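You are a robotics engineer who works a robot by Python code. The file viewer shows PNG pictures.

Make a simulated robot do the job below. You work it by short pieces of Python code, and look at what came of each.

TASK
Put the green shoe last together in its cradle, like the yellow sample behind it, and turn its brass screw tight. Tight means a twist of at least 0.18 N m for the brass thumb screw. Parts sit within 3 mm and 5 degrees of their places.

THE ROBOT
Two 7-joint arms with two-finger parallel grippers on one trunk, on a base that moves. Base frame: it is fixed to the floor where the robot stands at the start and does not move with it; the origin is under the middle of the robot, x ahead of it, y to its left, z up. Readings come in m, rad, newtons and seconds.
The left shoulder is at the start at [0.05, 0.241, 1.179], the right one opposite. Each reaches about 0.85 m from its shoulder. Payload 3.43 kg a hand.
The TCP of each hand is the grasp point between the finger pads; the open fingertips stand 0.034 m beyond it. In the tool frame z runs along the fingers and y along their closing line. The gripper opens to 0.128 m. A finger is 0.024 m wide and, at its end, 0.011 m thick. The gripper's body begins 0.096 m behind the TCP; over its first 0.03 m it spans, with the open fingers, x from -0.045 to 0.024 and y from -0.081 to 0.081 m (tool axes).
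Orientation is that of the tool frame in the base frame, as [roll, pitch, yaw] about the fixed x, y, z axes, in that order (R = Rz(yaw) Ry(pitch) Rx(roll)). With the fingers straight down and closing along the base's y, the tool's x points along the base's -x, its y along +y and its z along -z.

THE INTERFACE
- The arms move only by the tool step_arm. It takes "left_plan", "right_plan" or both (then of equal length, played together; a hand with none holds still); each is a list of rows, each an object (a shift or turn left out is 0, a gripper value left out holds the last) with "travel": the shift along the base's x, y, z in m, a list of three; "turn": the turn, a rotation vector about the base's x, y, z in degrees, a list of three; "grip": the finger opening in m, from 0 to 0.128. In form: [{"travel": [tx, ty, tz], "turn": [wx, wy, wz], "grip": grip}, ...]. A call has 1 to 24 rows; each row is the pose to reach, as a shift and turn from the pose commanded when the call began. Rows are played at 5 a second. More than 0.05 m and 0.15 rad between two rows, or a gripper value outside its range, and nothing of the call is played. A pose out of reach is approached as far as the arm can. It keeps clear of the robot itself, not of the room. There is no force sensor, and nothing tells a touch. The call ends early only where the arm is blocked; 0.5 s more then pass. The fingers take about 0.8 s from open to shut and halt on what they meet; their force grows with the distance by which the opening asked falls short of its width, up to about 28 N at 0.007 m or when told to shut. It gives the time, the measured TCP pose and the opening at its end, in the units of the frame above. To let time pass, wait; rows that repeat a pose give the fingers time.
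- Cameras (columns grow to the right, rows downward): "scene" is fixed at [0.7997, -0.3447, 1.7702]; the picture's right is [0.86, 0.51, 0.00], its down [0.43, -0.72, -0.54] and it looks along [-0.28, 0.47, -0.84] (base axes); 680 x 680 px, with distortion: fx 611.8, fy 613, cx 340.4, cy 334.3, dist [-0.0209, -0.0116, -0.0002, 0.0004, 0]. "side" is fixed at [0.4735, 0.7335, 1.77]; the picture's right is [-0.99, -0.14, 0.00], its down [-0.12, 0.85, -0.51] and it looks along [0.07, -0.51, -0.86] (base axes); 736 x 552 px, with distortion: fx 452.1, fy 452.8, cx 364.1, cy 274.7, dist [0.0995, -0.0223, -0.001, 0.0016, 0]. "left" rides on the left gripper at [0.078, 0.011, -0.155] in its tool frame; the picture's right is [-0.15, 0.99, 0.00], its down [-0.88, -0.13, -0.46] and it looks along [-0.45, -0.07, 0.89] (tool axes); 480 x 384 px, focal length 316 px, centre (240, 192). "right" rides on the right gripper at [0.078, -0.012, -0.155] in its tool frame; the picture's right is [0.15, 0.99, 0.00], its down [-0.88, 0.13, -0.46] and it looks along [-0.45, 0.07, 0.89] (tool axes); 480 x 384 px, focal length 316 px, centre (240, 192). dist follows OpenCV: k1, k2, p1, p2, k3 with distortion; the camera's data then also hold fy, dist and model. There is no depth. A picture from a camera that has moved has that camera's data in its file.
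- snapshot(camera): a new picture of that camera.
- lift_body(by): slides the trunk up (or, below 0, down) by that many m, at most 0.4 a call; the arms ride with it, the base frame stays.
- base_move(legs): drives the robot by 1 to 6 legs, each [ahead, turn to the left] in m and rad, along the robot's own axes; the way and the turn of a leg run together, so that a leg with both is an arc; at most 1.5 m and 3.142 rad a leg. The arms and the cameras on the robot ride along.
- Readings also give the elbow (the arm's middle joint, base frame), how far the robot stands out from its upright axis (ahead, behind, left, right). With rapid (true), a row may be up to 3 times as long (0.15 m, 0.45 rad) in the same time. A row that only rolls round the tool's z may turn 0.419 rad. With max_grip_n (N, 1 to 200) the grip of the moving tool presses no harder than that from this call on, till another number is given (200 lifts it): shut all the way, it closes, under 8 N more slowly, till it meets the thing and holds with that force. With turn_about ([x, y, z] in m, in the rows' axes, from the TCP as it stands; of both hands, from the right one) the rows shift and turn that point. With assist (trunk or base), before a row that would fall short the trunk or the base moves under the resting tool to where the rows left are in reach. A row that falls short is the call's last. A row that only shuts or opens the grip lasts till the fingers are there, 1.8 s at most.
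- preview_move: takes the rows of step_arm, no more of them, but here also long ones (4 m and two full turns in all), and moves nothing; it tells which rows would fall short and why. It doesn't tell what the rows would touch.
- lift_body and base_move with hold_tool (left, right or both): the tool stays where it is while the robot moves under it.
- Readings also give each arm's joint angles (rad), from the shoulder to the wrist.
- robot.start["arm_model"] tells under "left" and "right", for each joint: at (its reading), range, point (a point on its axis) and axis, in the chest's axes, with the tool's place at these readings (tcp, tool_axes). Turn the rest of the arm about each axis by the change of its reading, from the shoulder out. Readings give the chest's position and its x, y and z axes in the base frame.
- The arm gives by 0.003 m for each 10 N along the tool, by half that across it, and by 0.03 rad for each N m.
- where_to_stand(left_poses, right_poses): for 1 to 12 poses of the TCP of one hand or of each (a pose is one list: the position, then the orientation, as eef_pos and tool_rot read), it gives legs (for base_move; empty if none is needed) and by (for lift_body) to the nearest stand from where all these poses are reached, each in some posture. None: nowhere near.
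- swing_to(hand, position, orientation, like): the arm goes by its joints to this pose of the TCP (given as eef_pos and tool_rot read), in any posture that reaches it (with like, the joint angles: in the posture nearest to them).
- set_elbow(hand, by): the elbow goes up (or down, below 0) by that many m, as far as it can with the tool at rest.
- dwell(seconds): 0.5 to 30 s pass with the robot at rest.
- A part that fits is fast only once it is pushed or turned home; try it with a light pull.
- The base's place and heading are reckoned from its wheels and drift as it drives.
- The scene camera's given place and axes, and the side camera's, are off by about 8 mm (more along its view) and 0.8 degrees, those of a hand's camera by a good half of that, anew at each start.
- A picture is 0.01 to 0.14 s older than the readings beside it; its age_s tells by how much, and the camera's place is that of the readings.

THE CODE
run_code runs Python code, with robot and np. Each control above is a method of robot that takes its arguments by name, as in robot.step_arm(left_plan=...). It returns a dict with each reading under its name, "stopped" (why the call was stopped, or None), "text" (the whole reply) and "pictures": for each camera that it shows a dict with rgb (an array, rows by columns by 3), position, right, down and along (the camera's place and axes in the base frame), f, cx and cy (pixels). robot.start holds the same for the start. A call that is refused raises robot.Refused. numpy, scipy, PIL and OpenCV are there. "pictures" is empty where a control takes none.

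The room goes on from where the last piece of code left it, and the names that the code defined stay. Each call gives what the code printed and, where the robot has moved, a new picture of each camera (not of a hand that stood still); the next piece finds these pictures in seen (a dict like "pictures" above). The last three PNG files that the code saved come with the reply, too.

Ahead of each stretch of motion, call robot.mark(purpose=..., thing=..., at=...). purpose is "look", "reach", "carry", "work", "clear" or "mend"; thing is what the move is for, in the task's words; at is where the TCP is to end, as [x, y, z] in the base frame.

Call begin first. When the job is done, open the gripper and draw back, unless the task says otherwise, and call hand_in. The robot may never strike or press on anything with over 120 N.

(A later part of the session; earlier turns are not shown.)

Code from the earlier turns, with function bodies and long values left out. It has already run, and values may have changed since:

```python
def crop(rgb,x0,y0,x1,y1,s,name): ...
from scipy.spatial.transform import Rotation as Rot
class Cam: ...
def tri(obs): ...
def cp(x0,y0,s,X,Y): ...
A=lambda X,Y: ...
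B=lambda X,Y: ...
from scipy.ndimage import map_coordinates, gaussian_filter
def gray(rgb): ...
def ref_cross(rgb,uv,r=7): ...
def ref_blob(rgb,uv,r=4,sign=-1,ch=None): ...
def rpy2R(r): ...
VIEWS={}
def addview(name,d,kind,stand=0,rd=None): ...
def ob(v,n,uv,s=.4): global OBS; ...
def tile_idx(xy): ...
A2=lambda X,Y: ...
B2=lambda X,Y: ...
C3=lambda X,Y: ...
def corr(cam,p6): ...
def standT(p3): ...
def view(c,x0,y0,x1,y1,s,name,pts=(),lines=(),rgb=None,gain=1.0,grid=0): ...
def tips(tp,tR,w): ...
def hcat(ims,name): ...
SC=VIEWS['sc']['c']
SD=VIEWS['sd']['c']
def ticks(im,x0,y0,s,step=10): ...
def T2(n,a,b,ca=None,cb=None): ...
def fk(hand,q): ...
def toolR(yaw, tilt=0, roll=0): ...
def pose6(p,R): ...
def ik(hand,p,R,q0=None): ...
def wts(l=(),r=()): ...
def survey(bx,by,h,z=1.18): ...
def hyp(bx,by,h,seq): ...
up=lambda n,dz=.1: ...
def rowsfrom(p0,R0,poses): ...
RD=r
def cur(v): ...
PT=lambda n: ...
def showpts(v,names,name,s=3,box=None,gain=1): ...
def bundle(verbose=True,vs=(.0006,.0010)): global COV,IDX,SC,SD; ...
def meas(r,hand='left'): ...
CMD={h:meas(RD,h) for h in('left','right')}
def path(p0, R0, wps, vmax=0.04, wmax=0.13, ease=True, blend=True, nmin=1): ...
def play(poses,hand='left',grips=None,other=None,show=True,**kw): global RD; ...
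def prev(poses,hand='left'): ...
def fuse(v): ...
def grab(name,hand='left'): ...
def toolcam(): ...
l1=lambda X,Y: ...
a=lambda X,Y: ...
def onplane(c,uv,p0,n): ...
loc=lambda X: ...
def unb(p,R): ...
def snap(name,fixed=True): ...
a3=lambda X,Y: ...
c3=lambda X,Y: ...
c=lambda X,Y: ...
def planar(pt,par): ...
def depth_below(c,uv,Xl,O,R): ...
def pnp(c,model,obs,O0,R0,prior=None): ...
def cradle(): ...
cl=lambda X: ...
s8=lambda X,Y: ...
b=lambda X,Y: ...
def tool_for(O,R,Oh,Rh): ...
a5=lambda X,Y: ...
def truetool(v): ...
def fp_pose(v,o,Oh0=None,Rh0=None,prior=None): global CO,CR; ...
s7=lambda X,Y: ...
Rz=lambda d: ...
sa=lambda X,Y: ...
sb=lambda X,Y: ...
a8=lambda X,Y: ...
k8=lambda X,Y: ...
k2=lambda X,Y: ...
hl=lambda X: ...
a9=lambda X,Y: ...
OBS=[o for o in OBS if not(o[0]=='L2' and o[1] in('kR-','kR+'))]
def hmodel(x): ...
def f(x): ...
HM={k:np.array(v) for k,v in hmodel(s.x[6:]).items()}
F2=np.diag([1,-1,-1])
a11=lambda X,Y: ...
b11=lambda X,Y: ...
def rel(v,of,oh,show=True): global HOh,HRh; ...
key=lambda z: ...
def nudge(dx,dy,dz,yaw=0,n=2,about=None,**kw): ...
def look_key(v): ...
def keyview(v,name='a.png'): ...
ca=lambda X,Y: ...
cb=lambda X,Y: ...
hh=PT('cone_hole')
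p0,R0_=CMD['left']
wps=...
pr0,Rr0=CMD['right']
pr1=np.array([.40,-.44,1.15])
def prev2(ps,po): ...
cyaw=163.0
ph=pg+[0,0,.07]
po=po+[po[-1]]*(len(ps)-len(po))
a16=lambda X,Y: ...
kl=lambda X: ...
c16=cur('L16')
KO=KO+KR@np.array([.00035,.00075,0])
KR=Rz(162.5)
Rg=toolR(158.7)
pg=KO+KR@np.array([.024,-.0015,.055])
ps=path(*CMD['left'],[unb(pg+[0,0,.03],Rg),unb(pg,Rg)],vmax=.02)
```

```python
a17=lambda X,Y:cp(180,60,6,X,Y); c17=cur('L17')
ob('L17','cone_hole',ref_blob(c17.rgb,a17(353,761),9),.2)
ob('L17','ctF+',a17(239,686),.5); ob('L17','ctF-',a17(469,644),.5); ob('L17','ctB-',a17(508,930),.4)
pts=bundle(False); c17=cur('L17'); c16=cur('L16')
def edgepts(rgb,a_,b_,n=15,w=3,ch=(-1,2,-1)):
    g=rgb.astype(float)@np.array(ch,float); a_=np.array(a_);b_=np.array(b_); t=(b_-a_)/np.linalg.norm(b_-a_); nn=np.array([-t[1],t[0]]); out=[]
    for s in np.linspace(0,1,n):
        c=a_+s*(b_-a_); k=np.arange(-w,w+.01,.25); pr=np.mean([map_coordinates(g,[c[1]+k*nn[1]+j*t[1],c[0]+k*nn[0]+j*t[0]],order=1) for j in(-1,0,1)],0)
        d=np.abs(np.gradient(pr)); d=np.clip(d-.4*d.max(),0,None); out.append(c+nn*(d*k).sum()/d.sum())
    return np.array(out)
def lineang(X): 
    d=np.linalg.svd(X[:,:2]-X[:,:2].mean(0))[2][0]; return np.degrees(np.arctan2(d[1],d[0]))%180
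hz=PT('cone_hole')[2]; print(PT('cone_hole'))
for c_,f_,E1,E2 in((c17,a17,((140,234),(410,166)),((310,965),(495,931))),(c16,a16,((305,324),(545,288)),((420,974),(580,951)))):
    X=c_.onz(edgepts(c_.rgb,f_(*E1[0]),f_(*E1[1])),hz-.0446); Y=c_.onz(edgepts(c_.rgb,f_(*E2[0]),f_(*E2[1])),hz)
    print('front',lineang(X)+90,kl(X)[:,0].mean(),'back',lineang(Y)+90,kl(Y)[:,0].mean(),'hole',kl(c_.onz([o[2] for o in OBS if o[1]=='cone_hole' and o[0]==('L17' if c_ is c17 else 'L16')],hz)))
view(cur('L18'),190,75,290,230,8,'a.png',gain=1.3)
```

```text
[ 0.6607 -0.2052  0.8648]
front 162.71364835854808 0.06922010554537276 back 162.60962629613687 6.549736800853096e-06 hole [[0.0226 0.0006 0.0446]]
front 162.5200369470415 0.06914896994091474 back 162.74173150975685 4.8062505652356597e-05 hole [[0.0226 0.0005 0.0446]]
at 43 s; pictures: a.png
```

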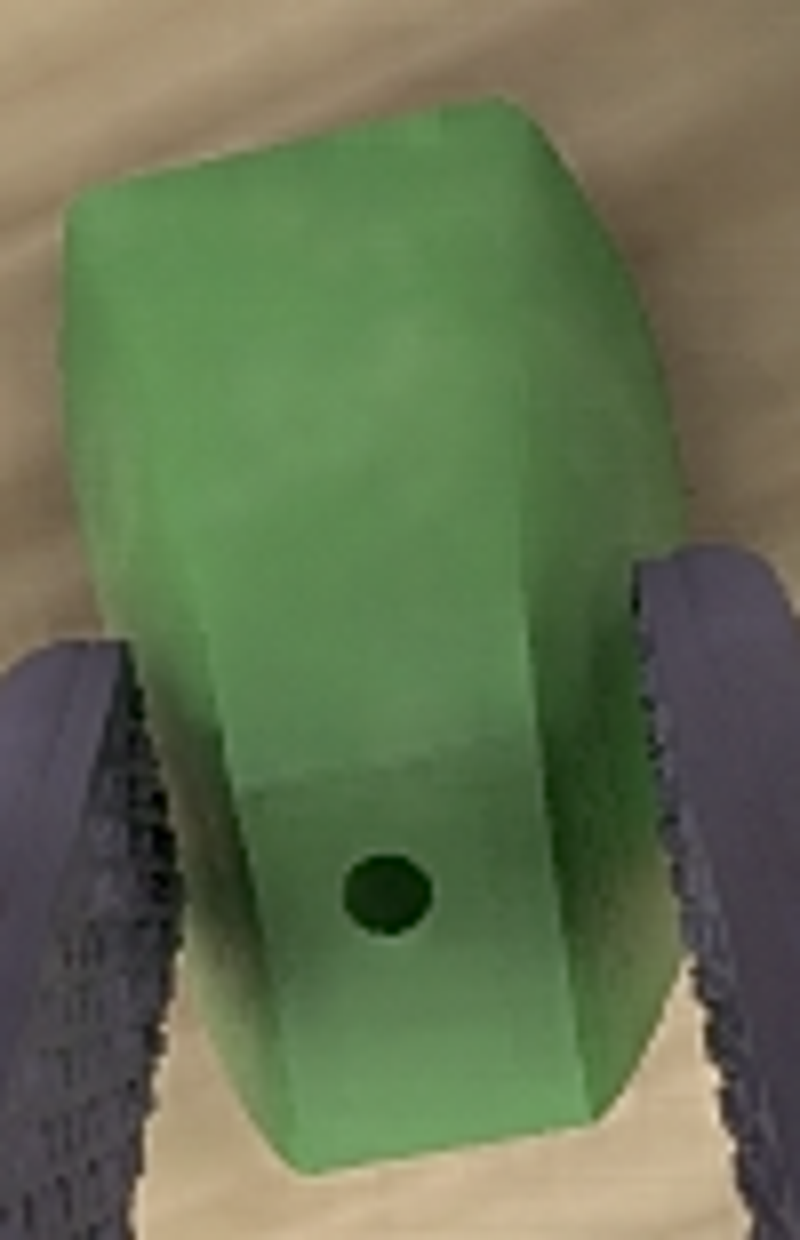

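```python
a18=lambda X,Y:cp(190,75,8,X,Y)
def cone_feats(v):
    rgb=cur(v).rgb
    return ref_blob(rgb,a18(387,895),9),edgepts(rgb,a18(110,184),a18(460,102)),edgepts(rgb,a18(335,1172),a18(570,1127))
tp,tR=truetool('L18'); c18=cur('L18'); h_,e1,e2=cone_feats('L18')
X=c18.onz(e1,hz-.0446); Y=c18.onz(e2,hz); H_=c18.onz(h_,hz)[0]; ky=(lineang(X)+lineang(Y))/2+90; print(lineang(X)+90,lineang(Y)+90)
KR=Rz(ky); KO=H_-KR@[.0226,0,.0446]
KOh=tR.T@(KO-tp); KRh=tR.T@KR; print(KOh,Rot.from_matrix(KRh@F2).as_rotvec(degrees=True))
KM={'hole':np.array([.0226,0,.0446])}
for n,(uv,z) in {'tB+':((298,1174),.0446),'tB-':((588,1124),.0446),'tF+':((237,792),.0446),'tF-':((541,737),.0446),'bF+':((70,195),0),'bF-':((515,95),0)}.items():
    KM[n]=kl(c18.onz(a18(*uv),KO[2]+z))[0]; print(n,np.round(KM[n]*1e3,1))
KF0=(h_,e1,e2)
# forepart pose now, from the fixed cameras
V=VIEWS['L16']; s7=lambda X,Y:cp(385,130,7,X,Y); d7=lambda X,Y:cp(300,340,7,X-770,Y); CO,CR=cradle()
for n,(u1,u2) in {'dowel':((380,437),(1061,405)),'hole':((410,422),(1043,488)),'thimble':((535,175),(973,679))}.items(): print(n,cl(tri([(SC,s7(*u1)),(SD,d7(*u2))])[0]))
FOc=CO+CR@[-.0450,-.0009,.9083]; FRc=CR@Rot.from_euler('xyz',[-.4,-.2,.2],degrees=True).as_matrix(); RT=CR@Rz(.2)
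pf,Rf=tool_for(FOc,RT,KOh,KRh); print('final',pf)
BIAS=[np.array([.0003,.0005,0]),np.zeros(3)]
p0,R0_=CMD['left']; fw=RT[:,0]
ps1=path(p0,R0_,[(p0+[0,0,.04],R0_)],vmax=.02)
wps=[(p0+[0,.02,.10],R0_),(np.array([.64,0,1.01]),toolR(-175)),(np.array([.57,.36,1.01]),toolR(-110)),(pf+fw*.03+[0,0,.035],Rf),unb(pf+fw*.003+[0,0,.017],Rf)]
ps2=path(*ps1[-1],wps,vmax=.04,wmax=.12); print(len(ps2))
if prev(ps1+ps2):
    robot.mark(purpose='carry',thing='green shoe last instep block',at=list(map(float,pf)))
    play(ps1); snap('L19',False); h2,e12,e22=cone_feats('L19'); d=np.array(h2)-h_; print('slip px',d,(e12-e1).mean(0),(e22-e2).mean(0))
    if np.linalg.norm(d)<2 and RD['left_gripper_width']>.037:
        play(ps2); snap('L20')
        view(cur('L20'),165,20,315,280,5,'a.png',gain=1.3)
        hcat([view(SC,385,130,495,290,7,None,rgb=VIEWS['L20']['scene']),view(SD,300,340,385,480,7,None,rgb=VIEWS['L20']['side'])],'b.png')
```

```text
162.2290842298073 161.82503433005937
[-0.0247 -0.      0.0541] [-0.2523 -0.2464 -3.1667]
tB+ [ 0.3 12.  44.6]
tB- [  0.  -10.9  44.6]
tF+ [32.9  8.9 44.6]
tF- [ 32.5 -13.4  44.6]
bF+ [68.9 16.8  0. ]
bF- [ 69.  -20.2   0. ]
dowel [[-0.0026 -0.0013  0.918 ]]
hole [[-0.0221 -0.0011  0.9082]]
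thimble [[-0.0802 -0.0019  0.9548]]
final [0.5483 0.5216 0.9625]
21
every row is in reach
t 44.2 pos [ 0.6579 -0.204   0.9155] err mm [-0.1 -1.1  1.1] mrad [0.5 4.3 3.2] grip 0.039 stopped None q [1.496, -0.003, -1.559, 1.278, -1.642, 1.56, -1.976] chest [0.2252, -0.0283, 1.1785]
L19 fused-cmd [ 0.6 -1.1  0.6] [0.3 3.7 2.5]
slip px [0.2559 0.1002] [-0.01   -0.0426] [0.0179 0.0937]
t 48.9 pos [0.5455 0.5179 0.9791] err mm [-2.3 -0.2 -0.4] mrad [3.9 4.6 1.1] grip 0.039 stopped None q [1.552, 2.168, -1.457, 1.892, -1.527, 1.658, -1.733] chest [0.2242, -0.0275, 1.1823]
L20 fused-cmd [-2.4 -0.4 -0.3] [2.6 3.5 0.5]
at 49 s; pictures: scene, left, side, a.png, b.png
```

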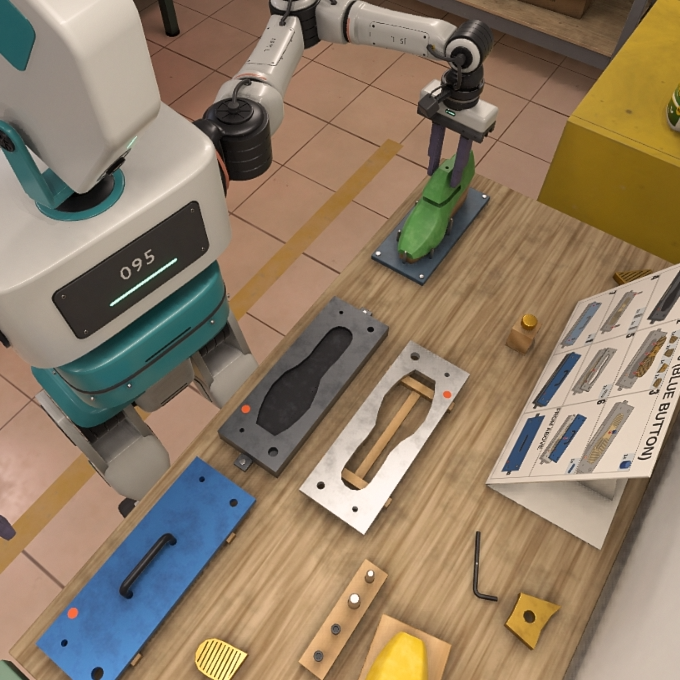

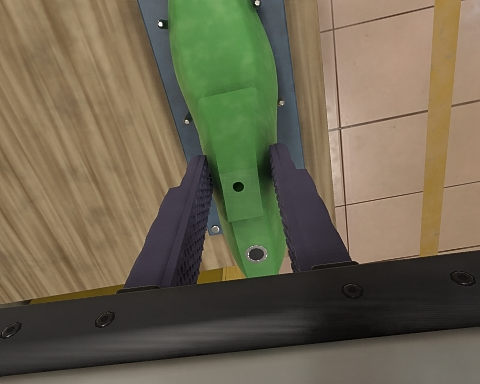

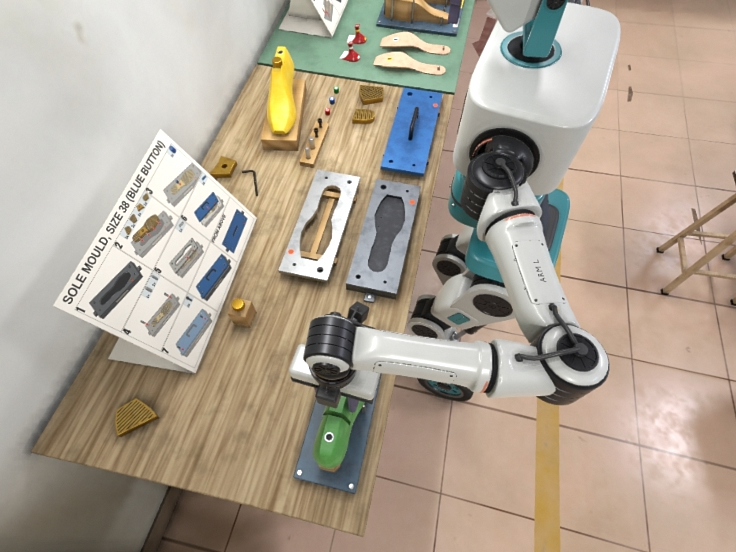

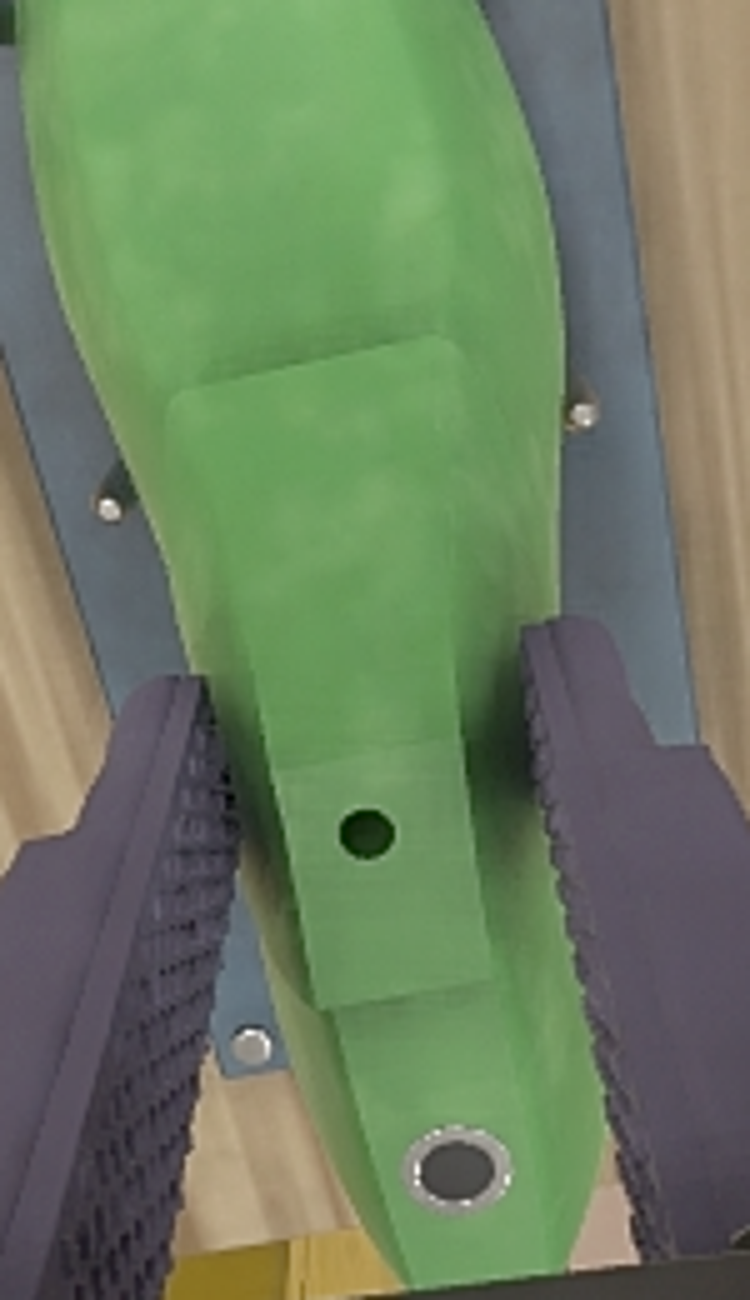

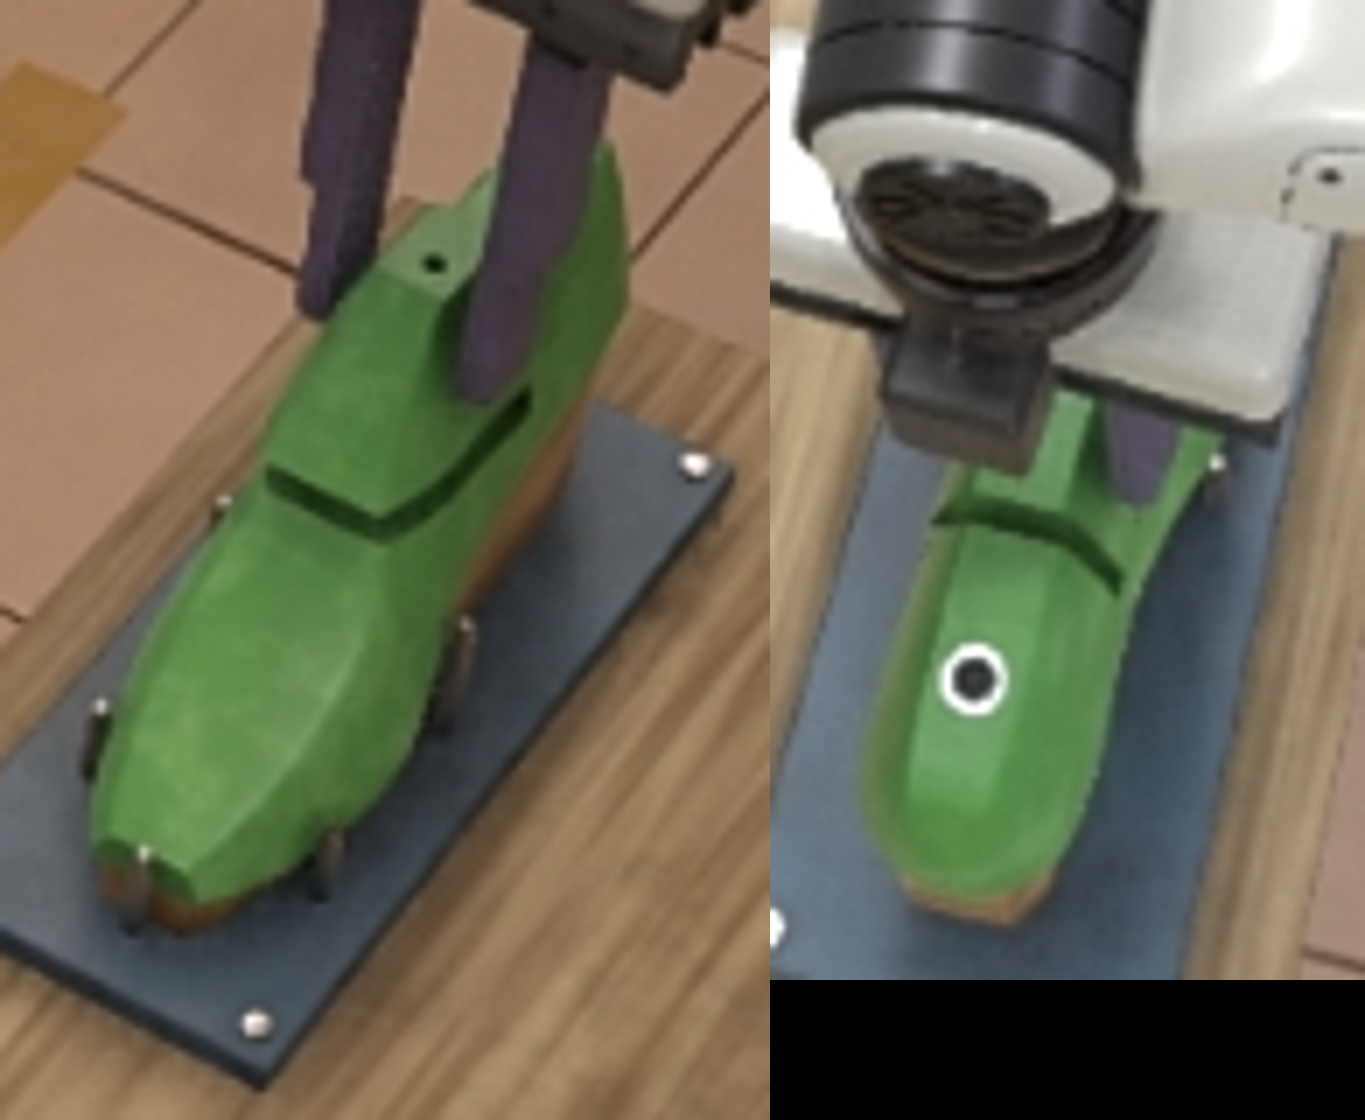

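```python
a20=lambda X,Y:cp(165,20,5,X,Y); c20=cur('L20')
for n,(u1,u2) in {'A_dowel':((380,437),(1061,405)),'A_hole':((410,422),(1043,488)),'A_thim':((535,175),(973,679))}.items(): ob('sc',n,s7(*u1),.35); ob('sd',n,d7(*u2),.35)
c15=cur('L15')
ob('L15','A_dowel',a11(281,179),.25); ob('L15','A_hole',b11(415,430),.2); ob('L15','A_thim',a11(405,1072),.2); ob('L15','pin2-',a11(650,49),.3)
ob('L15','pin2+',ref_blob(c15.rgb,(156,40),4,1),.35)
ob('L20','A_thim',a20(457,1170),.2); ob('L20','pin2+',a20(109,509),.3); ob('L20','pin2-',a20(583,413),.3); ob('L20','scr++',a20(251,1044),.35)
ob('L20','pin1+',ref_blob(c20.rgb,(160,23.5),3.5,1),.35); ob('L20','pin1-',ref_blob(c20.rgb,(257,3),3,1),.6)
pts=bundle(); CO,CR=cradle()
for n in('A_dowel','A_hole','A_thim'): print(n,cl(PT(n)))
d=PT('A_dowel')-PT('A_thim'); ay=np.degrees(np.arctan2(d[1],d[0])); RT=Rz(ay); FOc=PT('A_hole')-RT[:,0]*.02235; print('yaw',ay,cl(FOc))
def cone_rel(v):
    tp,tR=truetool(v); O=tp+tR@KOh; R=tR@KRh
    print('cone: dowel socket',np.round(RT.T@(O+R@[.0225+.01987,0,0]-FOc)*1e3-[42.22,0,0],2),'hole',np.round(RT.T@(O+R@[.0226,0,0]-FOc)*1e3-[22.35,0,0],2),'rot',Rot.from_matrix(RT.T@R).as_euler('xyz',degrees=True))
    return O,R
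print(np.array(ref_blob(c20.rgb,a18(387,895),9))-h_)
O,R=cone_rel('L20')
print('scene check',SC.proj(O+R@KM['hole']),ref_blob(VIEWS['L20']['scene'],s7(434,263),3))
hl_=lambda x:PT('A_thim')+RT@(np.array(x)-HM['thimble'])
view(cur('L20'),195,170,300,280,10,'a.png',gain=1.3,pts=[O+R@KM[n] for n in KM]+[PT('A_thim')],lines=[np.array([hl_([-.05,.0112,0]),hl_([0,.0112,0]),hl_([0,-.0112,0]),hl_([-.05,-.0112,0])])])
```

```text
scene [ 1.4  8.4 -0.4] [-0.44  1.05  0.67] +- [1.4 1.  1.2] [0.02 0.06 0.08]
side [ 0.9  3.3 11.3] [ 0.01 -0.25 -0.04] +- [1.2 1.2 1.1] [0.05 0.06 0.07]
left [ 0.6 -0.4 -3.2] [-0.26 -0.15  0.53] +- [0.3 0.4 0.6] [0.07 0.06 0.06]
right [ 1.8  2.5 -4.6] [-0.43 -0.38 -0.08] +- [0.9 0.9 1. ] [0.08 0.07 0.07]
stand [-0.0028  0.0018  0.0013] cost 78.77110599130408 283
   L0 [ 0.2 -0.4 -0.   0.1  0.3  0.8]
   R0 [-0.3  0.3 -0.2 -0.6 -0.2 -0.6]
   L1 [-0.1  0.1 -0.1  0.  -0.2  0. ]
   R1 [ 0.3 -0.2  0.1  0.4  0.   0.6]
   L2 [-0.1  0.   0.1  0.2  0.3 -0.5]
   L3 [-0.  -0.3  0.7 -0.2 -0.4  0.2]
   L5 [-0.4 -0.2  0.2  0.2 -0.1 -0.3]
   L6 [ 0.1 -0.1 -0.5 -0.2 -0.   0.2]
   L7 [-0.6  0.2 -0.2 -0.3 -0.  -0.3]
   L8 [ 0.1 -0.1 -0.2  0.2  0.2  0.1]
   L9 [ 0.6  0.2  0.1 -0.2  0.1 -0.2]
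   L11 [ 0.2 -0.1 -0.5  0.2 -0.   0.3]
   L15 [-0.  -0.  -0.8  0.3 -0.1  0.1]
   L16 [-0.1  0.1 -0.3  0.  -0.1  0.2]
   L17 [ 0.7  0.   0.1 -0.   0.3 -0. ]
   L20 [-1.2 -0.1  0.4 -0.1 -0.6 -0.4]
A_dowel [[-0.0024 -0.0008  0.9182]]
A_hole [[-0.0223 -0.001   0.9083]]
A_thim [[-0.0801 -0.0019  0.9549]]
yaw -94.46697276484329 [[-0.0446 -0.0013  0.9083]]
[-0.1123  0.028 ]
cone: dowel socket [ 4.03 -1.44 16.22] hole [ 4.13 -1.27 16.26] rot [-0.1746  0.1309 -0.4859]
scene check [[446.4072 167.0353]] (np.float64(446.5978612580548), np.float64(167.25904955677706))
at 49 s; pictures: a.png
```

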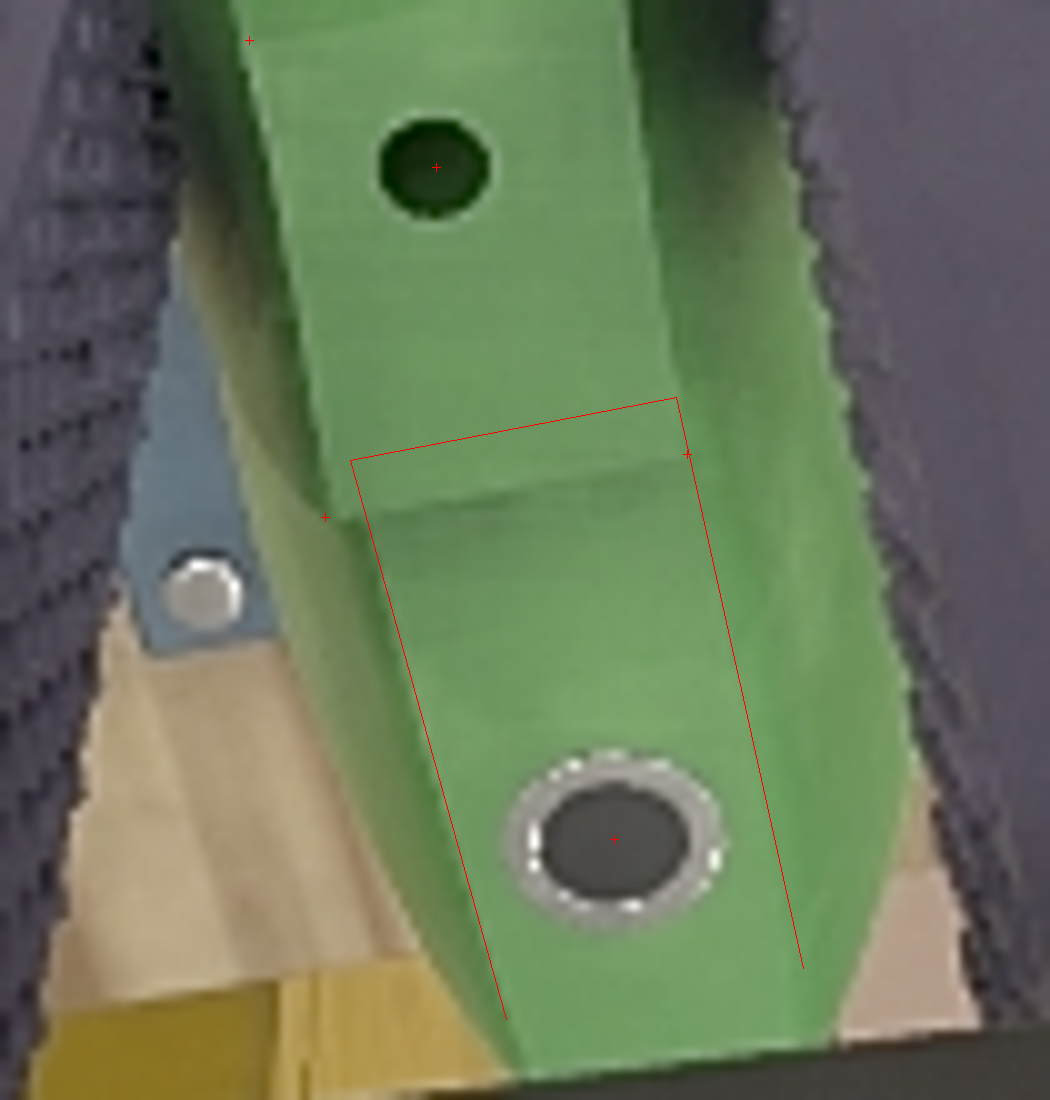

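```python
p0,R0_=CMD['left']; R1_=Rz(.5)@R0_
robot.mark(purpose='carry',thing='green shoe last instep block',at=list(map(float,pf)))
play([(p0+RT@np.array(d)*1e-3,R1_) for d in([-2.5,.9,-1.5],[-4,1.4,-3.5],[-4,1.4,-6.5],[-4,1.4,-10])])
def look_cone(v):
    snap(v); view(cur(v),145,10,315,285,5,'a.png',gain=1.3)
    hcat([view(SC,405,130,495,260,9,None,rgb=VIEWS[v]['scene']),view(SD,305,380,375,480,9,None,rgb=VIEWS[v]['side'])],'b.png')
    print('hole shift px',np.array(ref_blob(cur(v).rgb,a18(387,895),9))-h_)
look_cone('L21')
```

```text
t 50.1 pos [0.5494 0.5204 0.9679] err mm [-0.1 -1.6 -1.6] mrad [ 1.7  3.9 -0.7] grip 0.039 stopped None q [1.552, 2.157, -1.48, 1.873, -1.536, 1.641, -1.735] chest [0.2252, -0.0276, 1.1784]
L21 fused-cmd [ 0.5 -0.7 -1.5] [ 1.6  4.9 -0.4]
hole shift px [-0.109   0.0353]
at 50 s; pictures: scene, left, side, a.png, b.png
```

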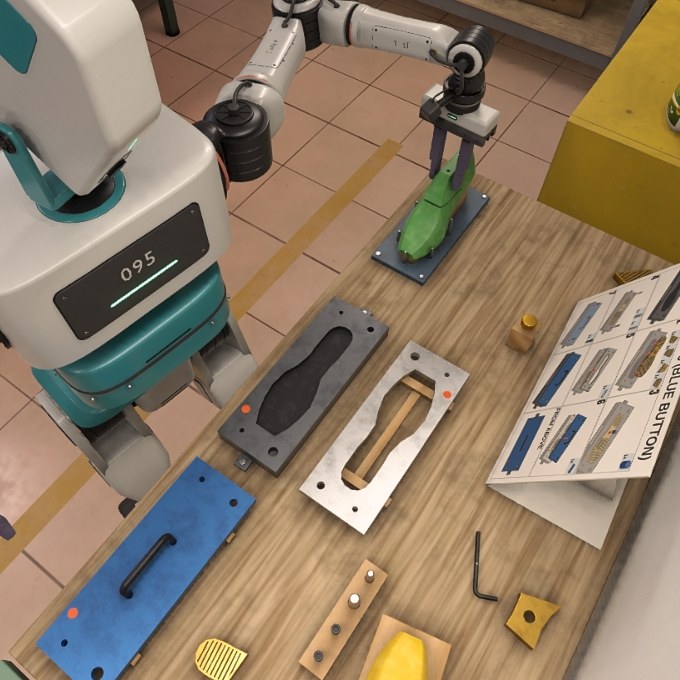

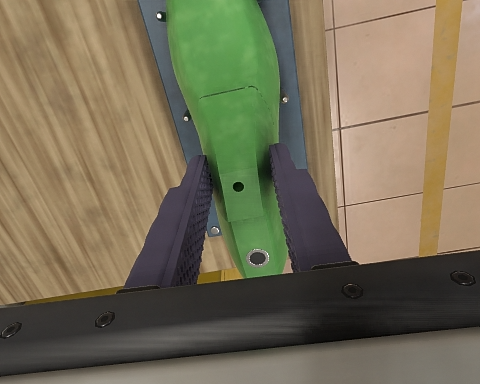

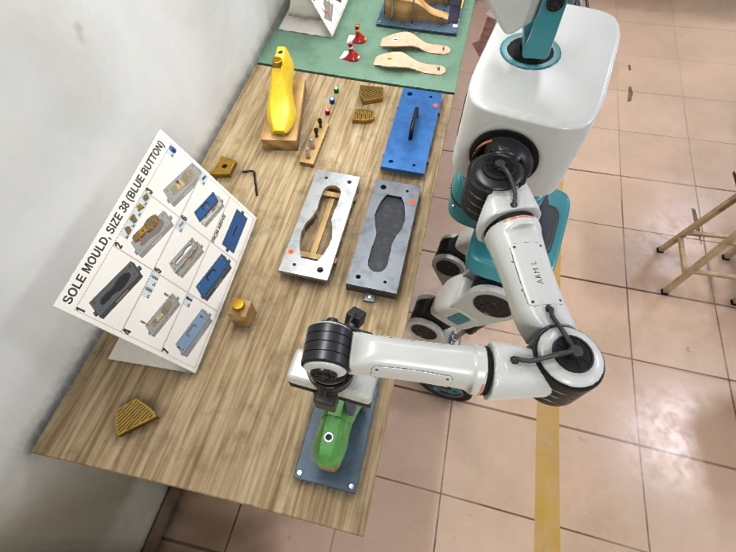

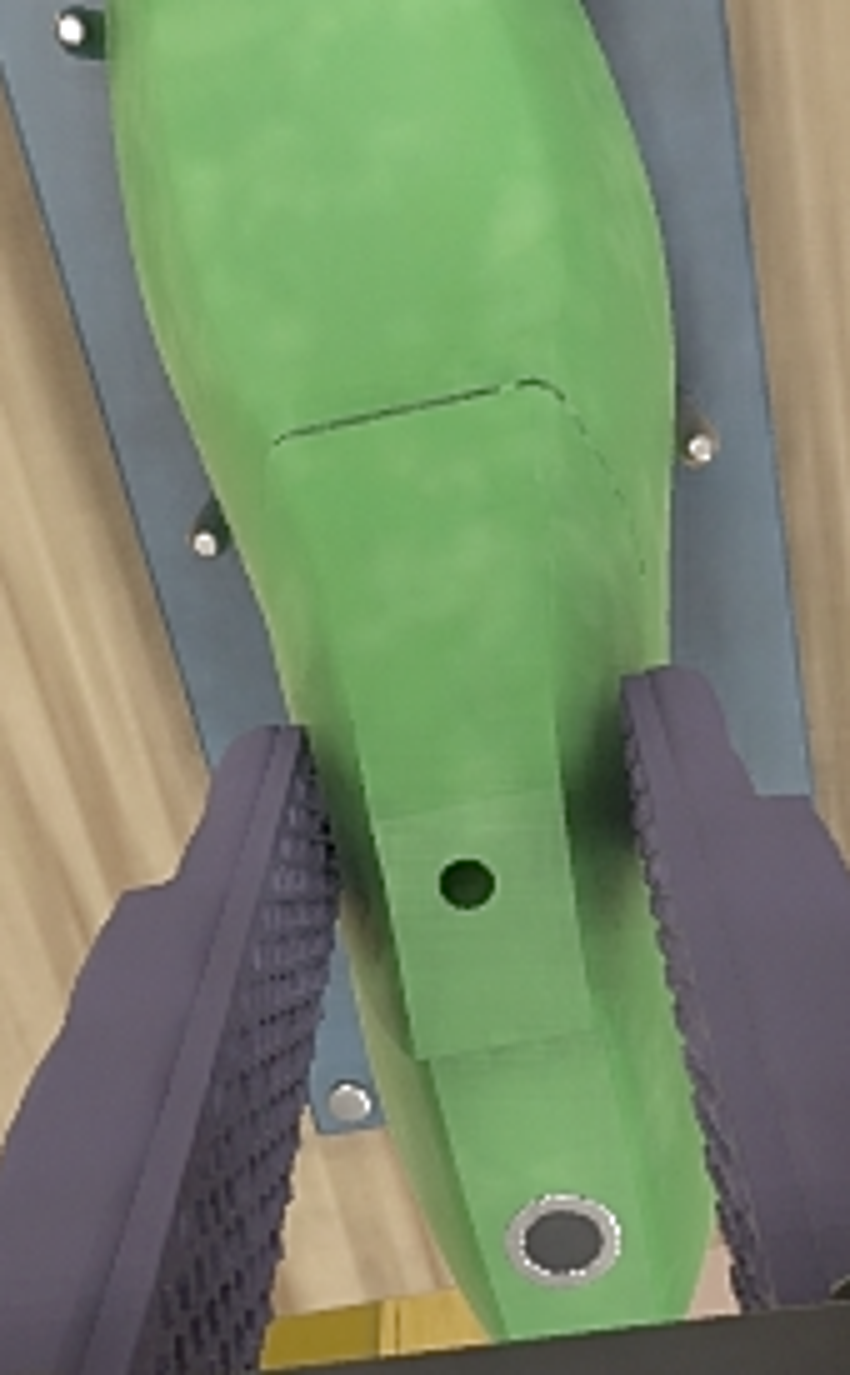

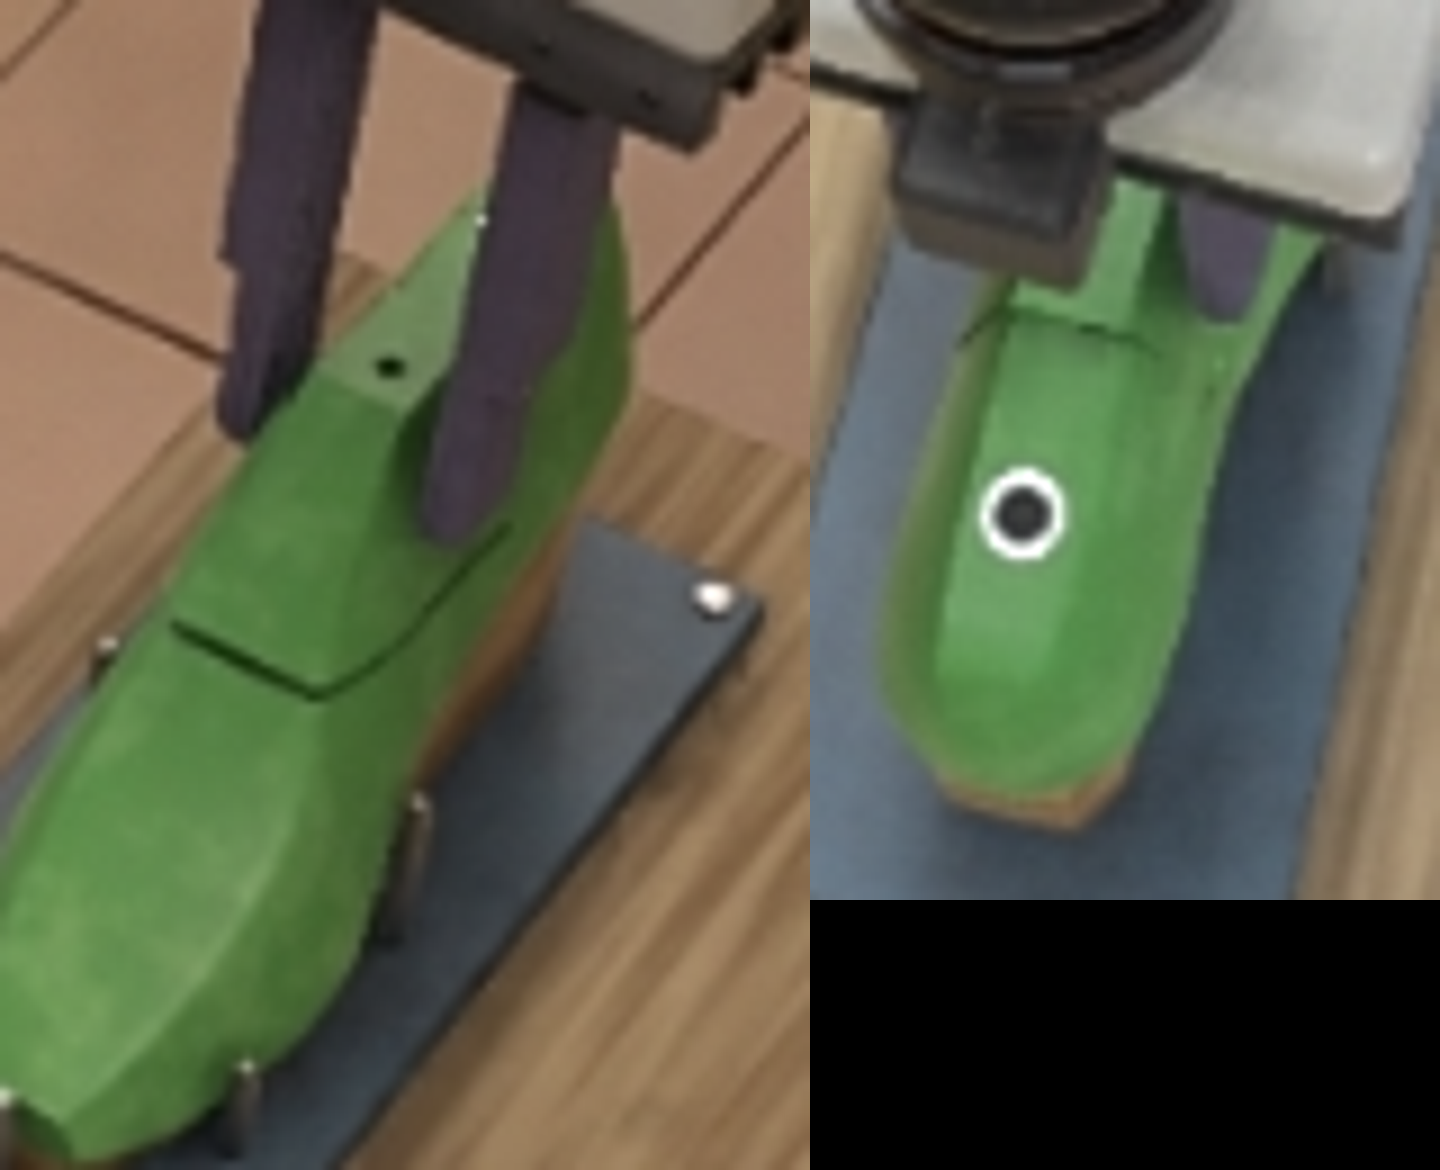

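```python
a21=lambda X,Y:cp(145,10,5,X,Y)
for n,uv in {'pin2+':(205,542),'pin2-':(701,447),'scr++':(349,1100),'pin1+':(71,30)}.items(): ob('L21',n,a21(*uv),.3)
pts=bundle(False); CO,CR=cradle(); FOc=PT('A_hole')-RT[:,0]*.02235
O,R=cone_rel('L21')
c21=cur('L21'); th=c21.onz(a21(563,1240),PT('A_thim')[2])[0]; print('thimble moved',RT.T@(th-PT('A_thim'))*1e3)
print('side thimble',[ref_blob(VIEWS[v]['side'],(329,437),3.2) for v in('L16','L20','L21')])
```

```text
cone: dowel socket [-0.43  1.16  6.31] hole [-0.33  1.17  6.34] rot [-0.2938  0.0892 -0.0347]
thimble moved [-0.3309  0.8096  0.    ]
side thimble [(np.float64(328.6670241938353), np.float64(436.54179933732263)), (np.float64(328.6395925483049), np.float64(436.52481124422013)), (np.float64(328.1389645071497), np.float64(436.6744060481247))]
at 50 s; pictures: none, as the robot has not moved
```

```python
p0,R0_=CMD['left']
robot.mark(purpose='work',thing='green shoe last instep block',at=list(map(float,pf)))
play([(p0+RT@np.array(d)*1e-3,R0_) for d in([.1,-.8,-2],[.2,-1,-5],[.2,-1,-8.3])])
look_cone('L22')
print('side thimble',[ref_blob(VIEWS[v]['side'],(329,437),3.2) for v in('L16','L22')])
```

```text
t 51.1 pos [0.5491 0.522  0.964 ] err mm [0.6 0.1 2.8] mrad [ 0.  -1.1  1.4] grip 0.039 stopped None q [1.552, 2.164, -1.497, 1.876, -1.539, 1.618, -1.738] chest [0.2247, -0.0286, 1.1785]
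L22 fused-cmd [ 1.  -0.3  2.8] [ 1.4 -1.9  0.7]
hole shift px [-0.0672  0.1498]
side thimble [(np.float64(328.6670241938353), np.float64(436.54179933732263)), (np.float64(328.1487934056682), np.float64(436.6689747918893))]
at 51 s; pictures: scene, left, side, a.png, b.png
```

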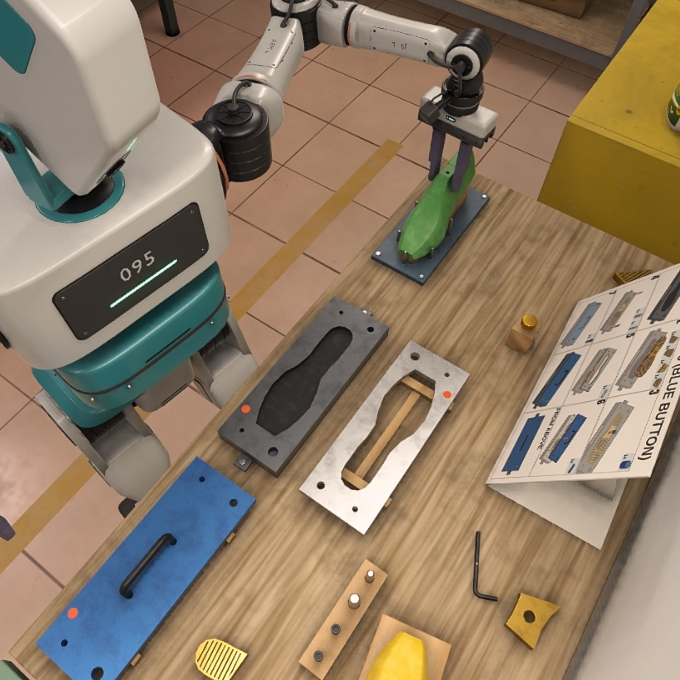

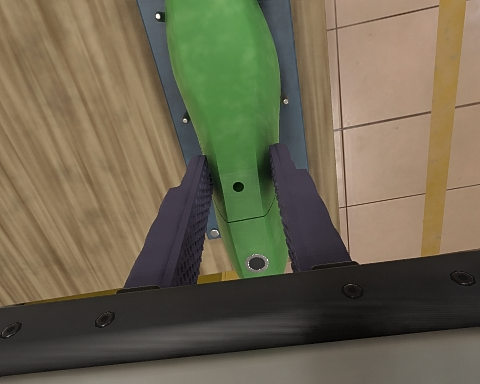

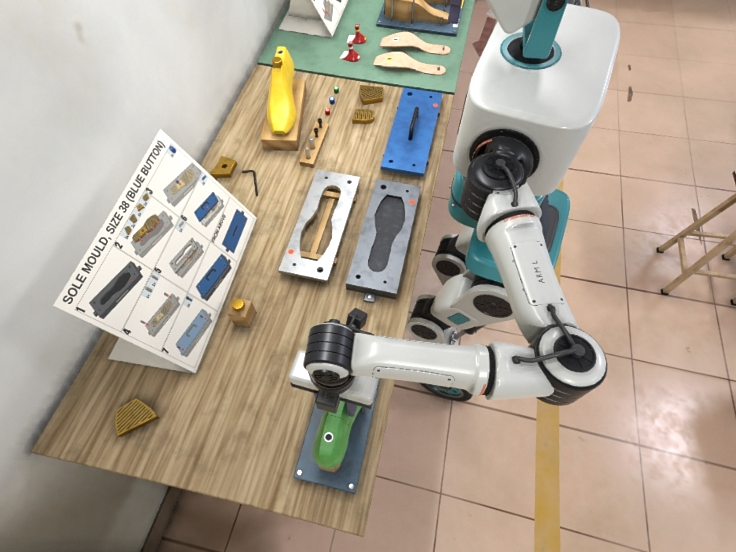

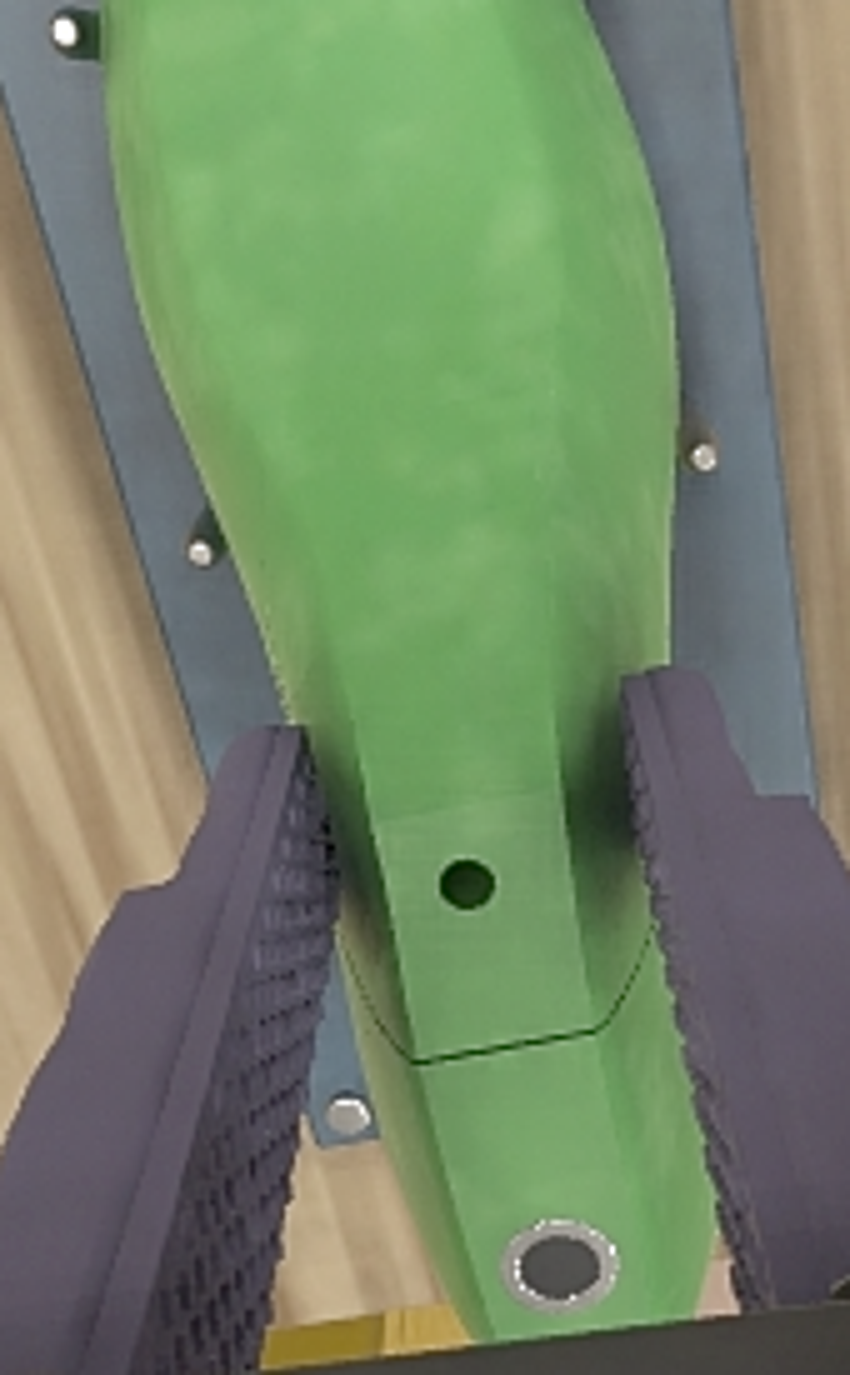

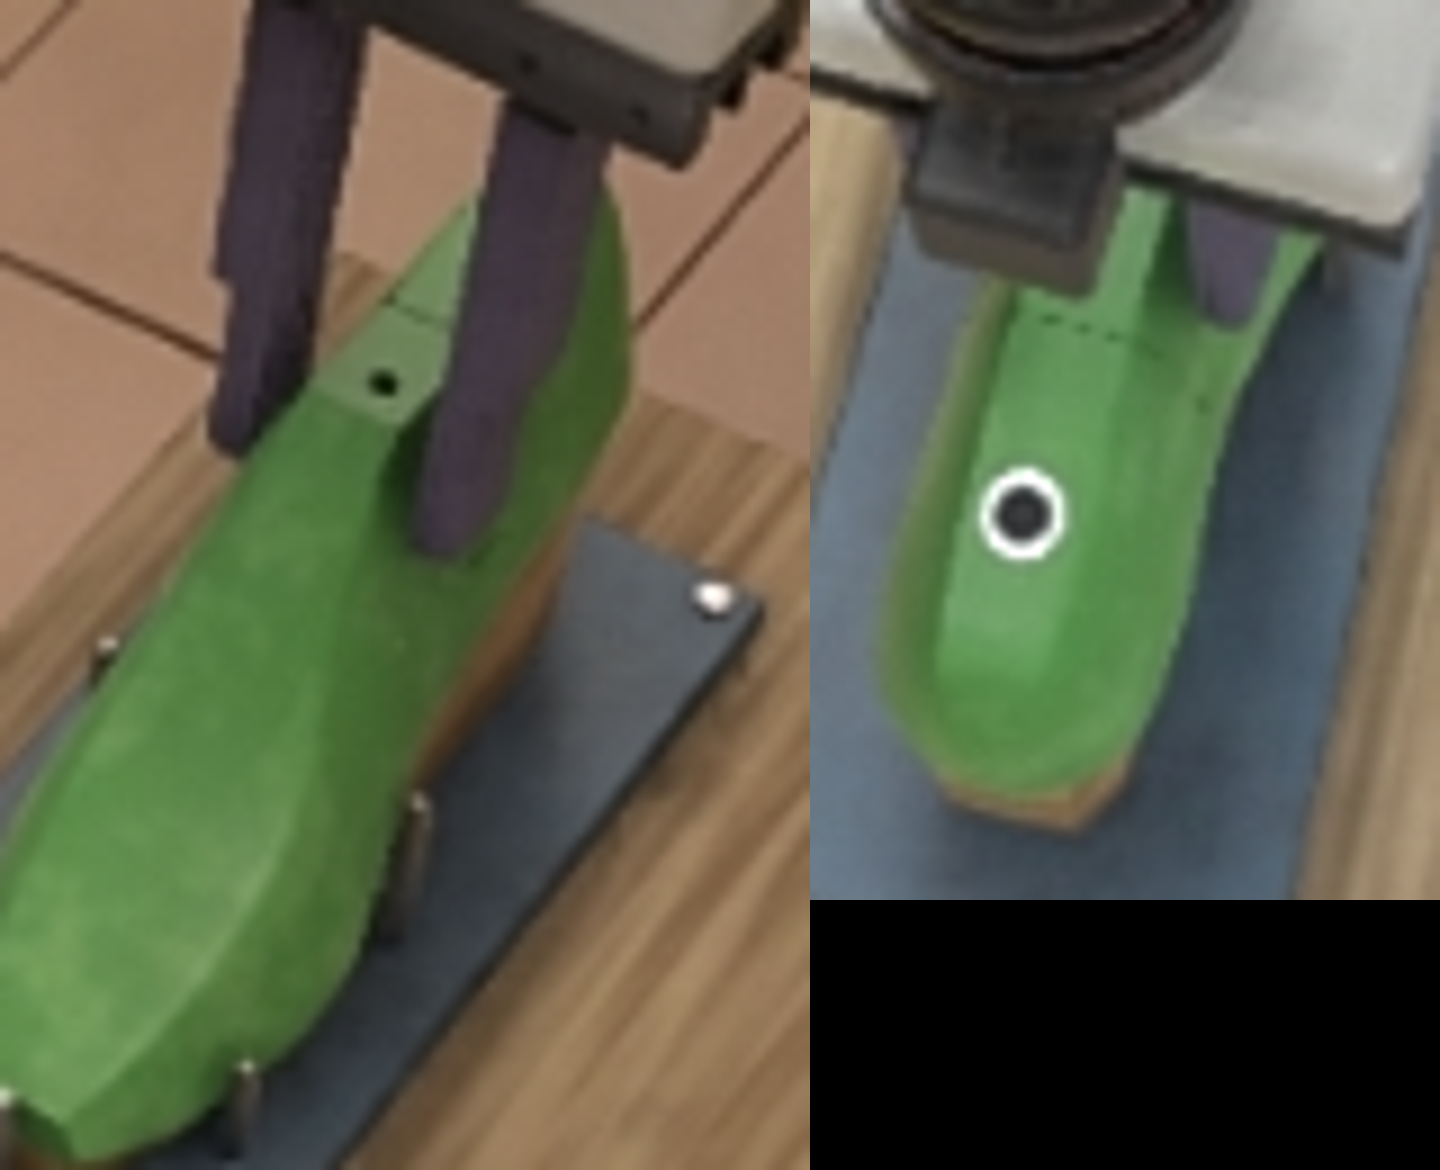

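```python
for n,uv in {'pin2+':(200,552),'pin2-':(704,456),'scr++':(348,1113),'pin1+':(65,33)}.items(): ob('L22',n,a21(*uv),.3)
ob('L22','B_hole',ref_blob(cur('L22').rgb,a18(387,895),9),.2); ob('sc','B_hole',ref_blob(VIEWS['L22']['scene'],cp(405,130,9,382,382),3),.3)
pts=bundle(False); CO,CR=cradle(); O,R=cone_rel('L22'); BH=O+R@KM['hole']; print('hole',BH,PT('B_hole'),'knob',PT('knob'),PT('blk--'),PT('blk++'),PT('blk-+'))
p0,R0_=CMD['left']; Rg=toolR(40); pg=np.r_[PT('knob')[:2],.9135]; ph=pg+[0,0,.045]
BIAS=[np.array([.0005,0,0]),np.zeros(3)]
wps=[(p0+[0,0,.035],R0_),(p0+[.02,-.015,.06],toolR(-80)),(np.array([.69,.41,1.015]),toolR(-25)),(ph+[-.015,.01,.03],toolR(33)),unb(ph,Rg)]
ps=path(p0+[0,0,.002],R0_,wps,vmax=.035,wmax=.14); print(len(ps))
if prev(ps+[(pg,Rg)]):
    robot.mark(purpose='clear',thing='green shoe last instep block',at=list(map(float,p0+[0,0,.035])))
    play([(p0+[0,0,.002],R0_)],grips=[.056],max_grip_n=200)
    if RD['left_gripper_width']<.05: play([CMD['left']],grips=[.056])
    robot.mark(purpose='reach',thing='brass thumb screw',at=list(map(float,pg)))
    play(ps,grips=[.056]*len(ps)); snap('L23')
    view(cur('L23'),180,80,300,210,8,'a.png',gain=1.2)
    hcat([view(SC,385,130,495,290,7,None,rgb=VIEWS['L23']['scene']),view(SD,300,340,385,480,7,None,rgb=VIEWS['L23']['side'])],'b.png')
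```

```text
cone: dowel socket [-0.03  0.78  1.82] hole [0.07 0.78 1.85] rot [0.0821 0.0787 0.0172]
hole [0.5505 0.523  0.9547] [0.5507 0.5233 0.9541] knob [0.8036 0.328  0.8927] [0.7824 0.3106 0.8746] [0.8253 0.3464 0.8738] [0.7858 0.3496 0.8749]
20
every row is in reach
t 51.9 pos [0.5487 0.5209 0.9626] err mm [ 0.2 -1.  -0.6] mrad [ 0.  -1.1  1.4] grip 0.0559 stopped None q [1.55, 2.166, -1.499, 1.88, -1.539, 1.614, -1.737] chest [0.225, -0.0282, 1.1783]
t 56.4 pos [0.8031 0.3276 0.9566] err mm [-0.  -0.4 -1.9] mrad [ 3.9 -0.6  3.9] grip 0.0559 stopped None q [1.377, 1.216, -1.264, 1.429, -1.658, 1.688, 1.152] chest [0.2258, -0.0281, 1.1784]
L23 fused-cmd [-0.3 -1.3 -1.2] [3.5 0.2 4.1]
at 56 s; pictures: scene, left, side, a.png, b.png
```

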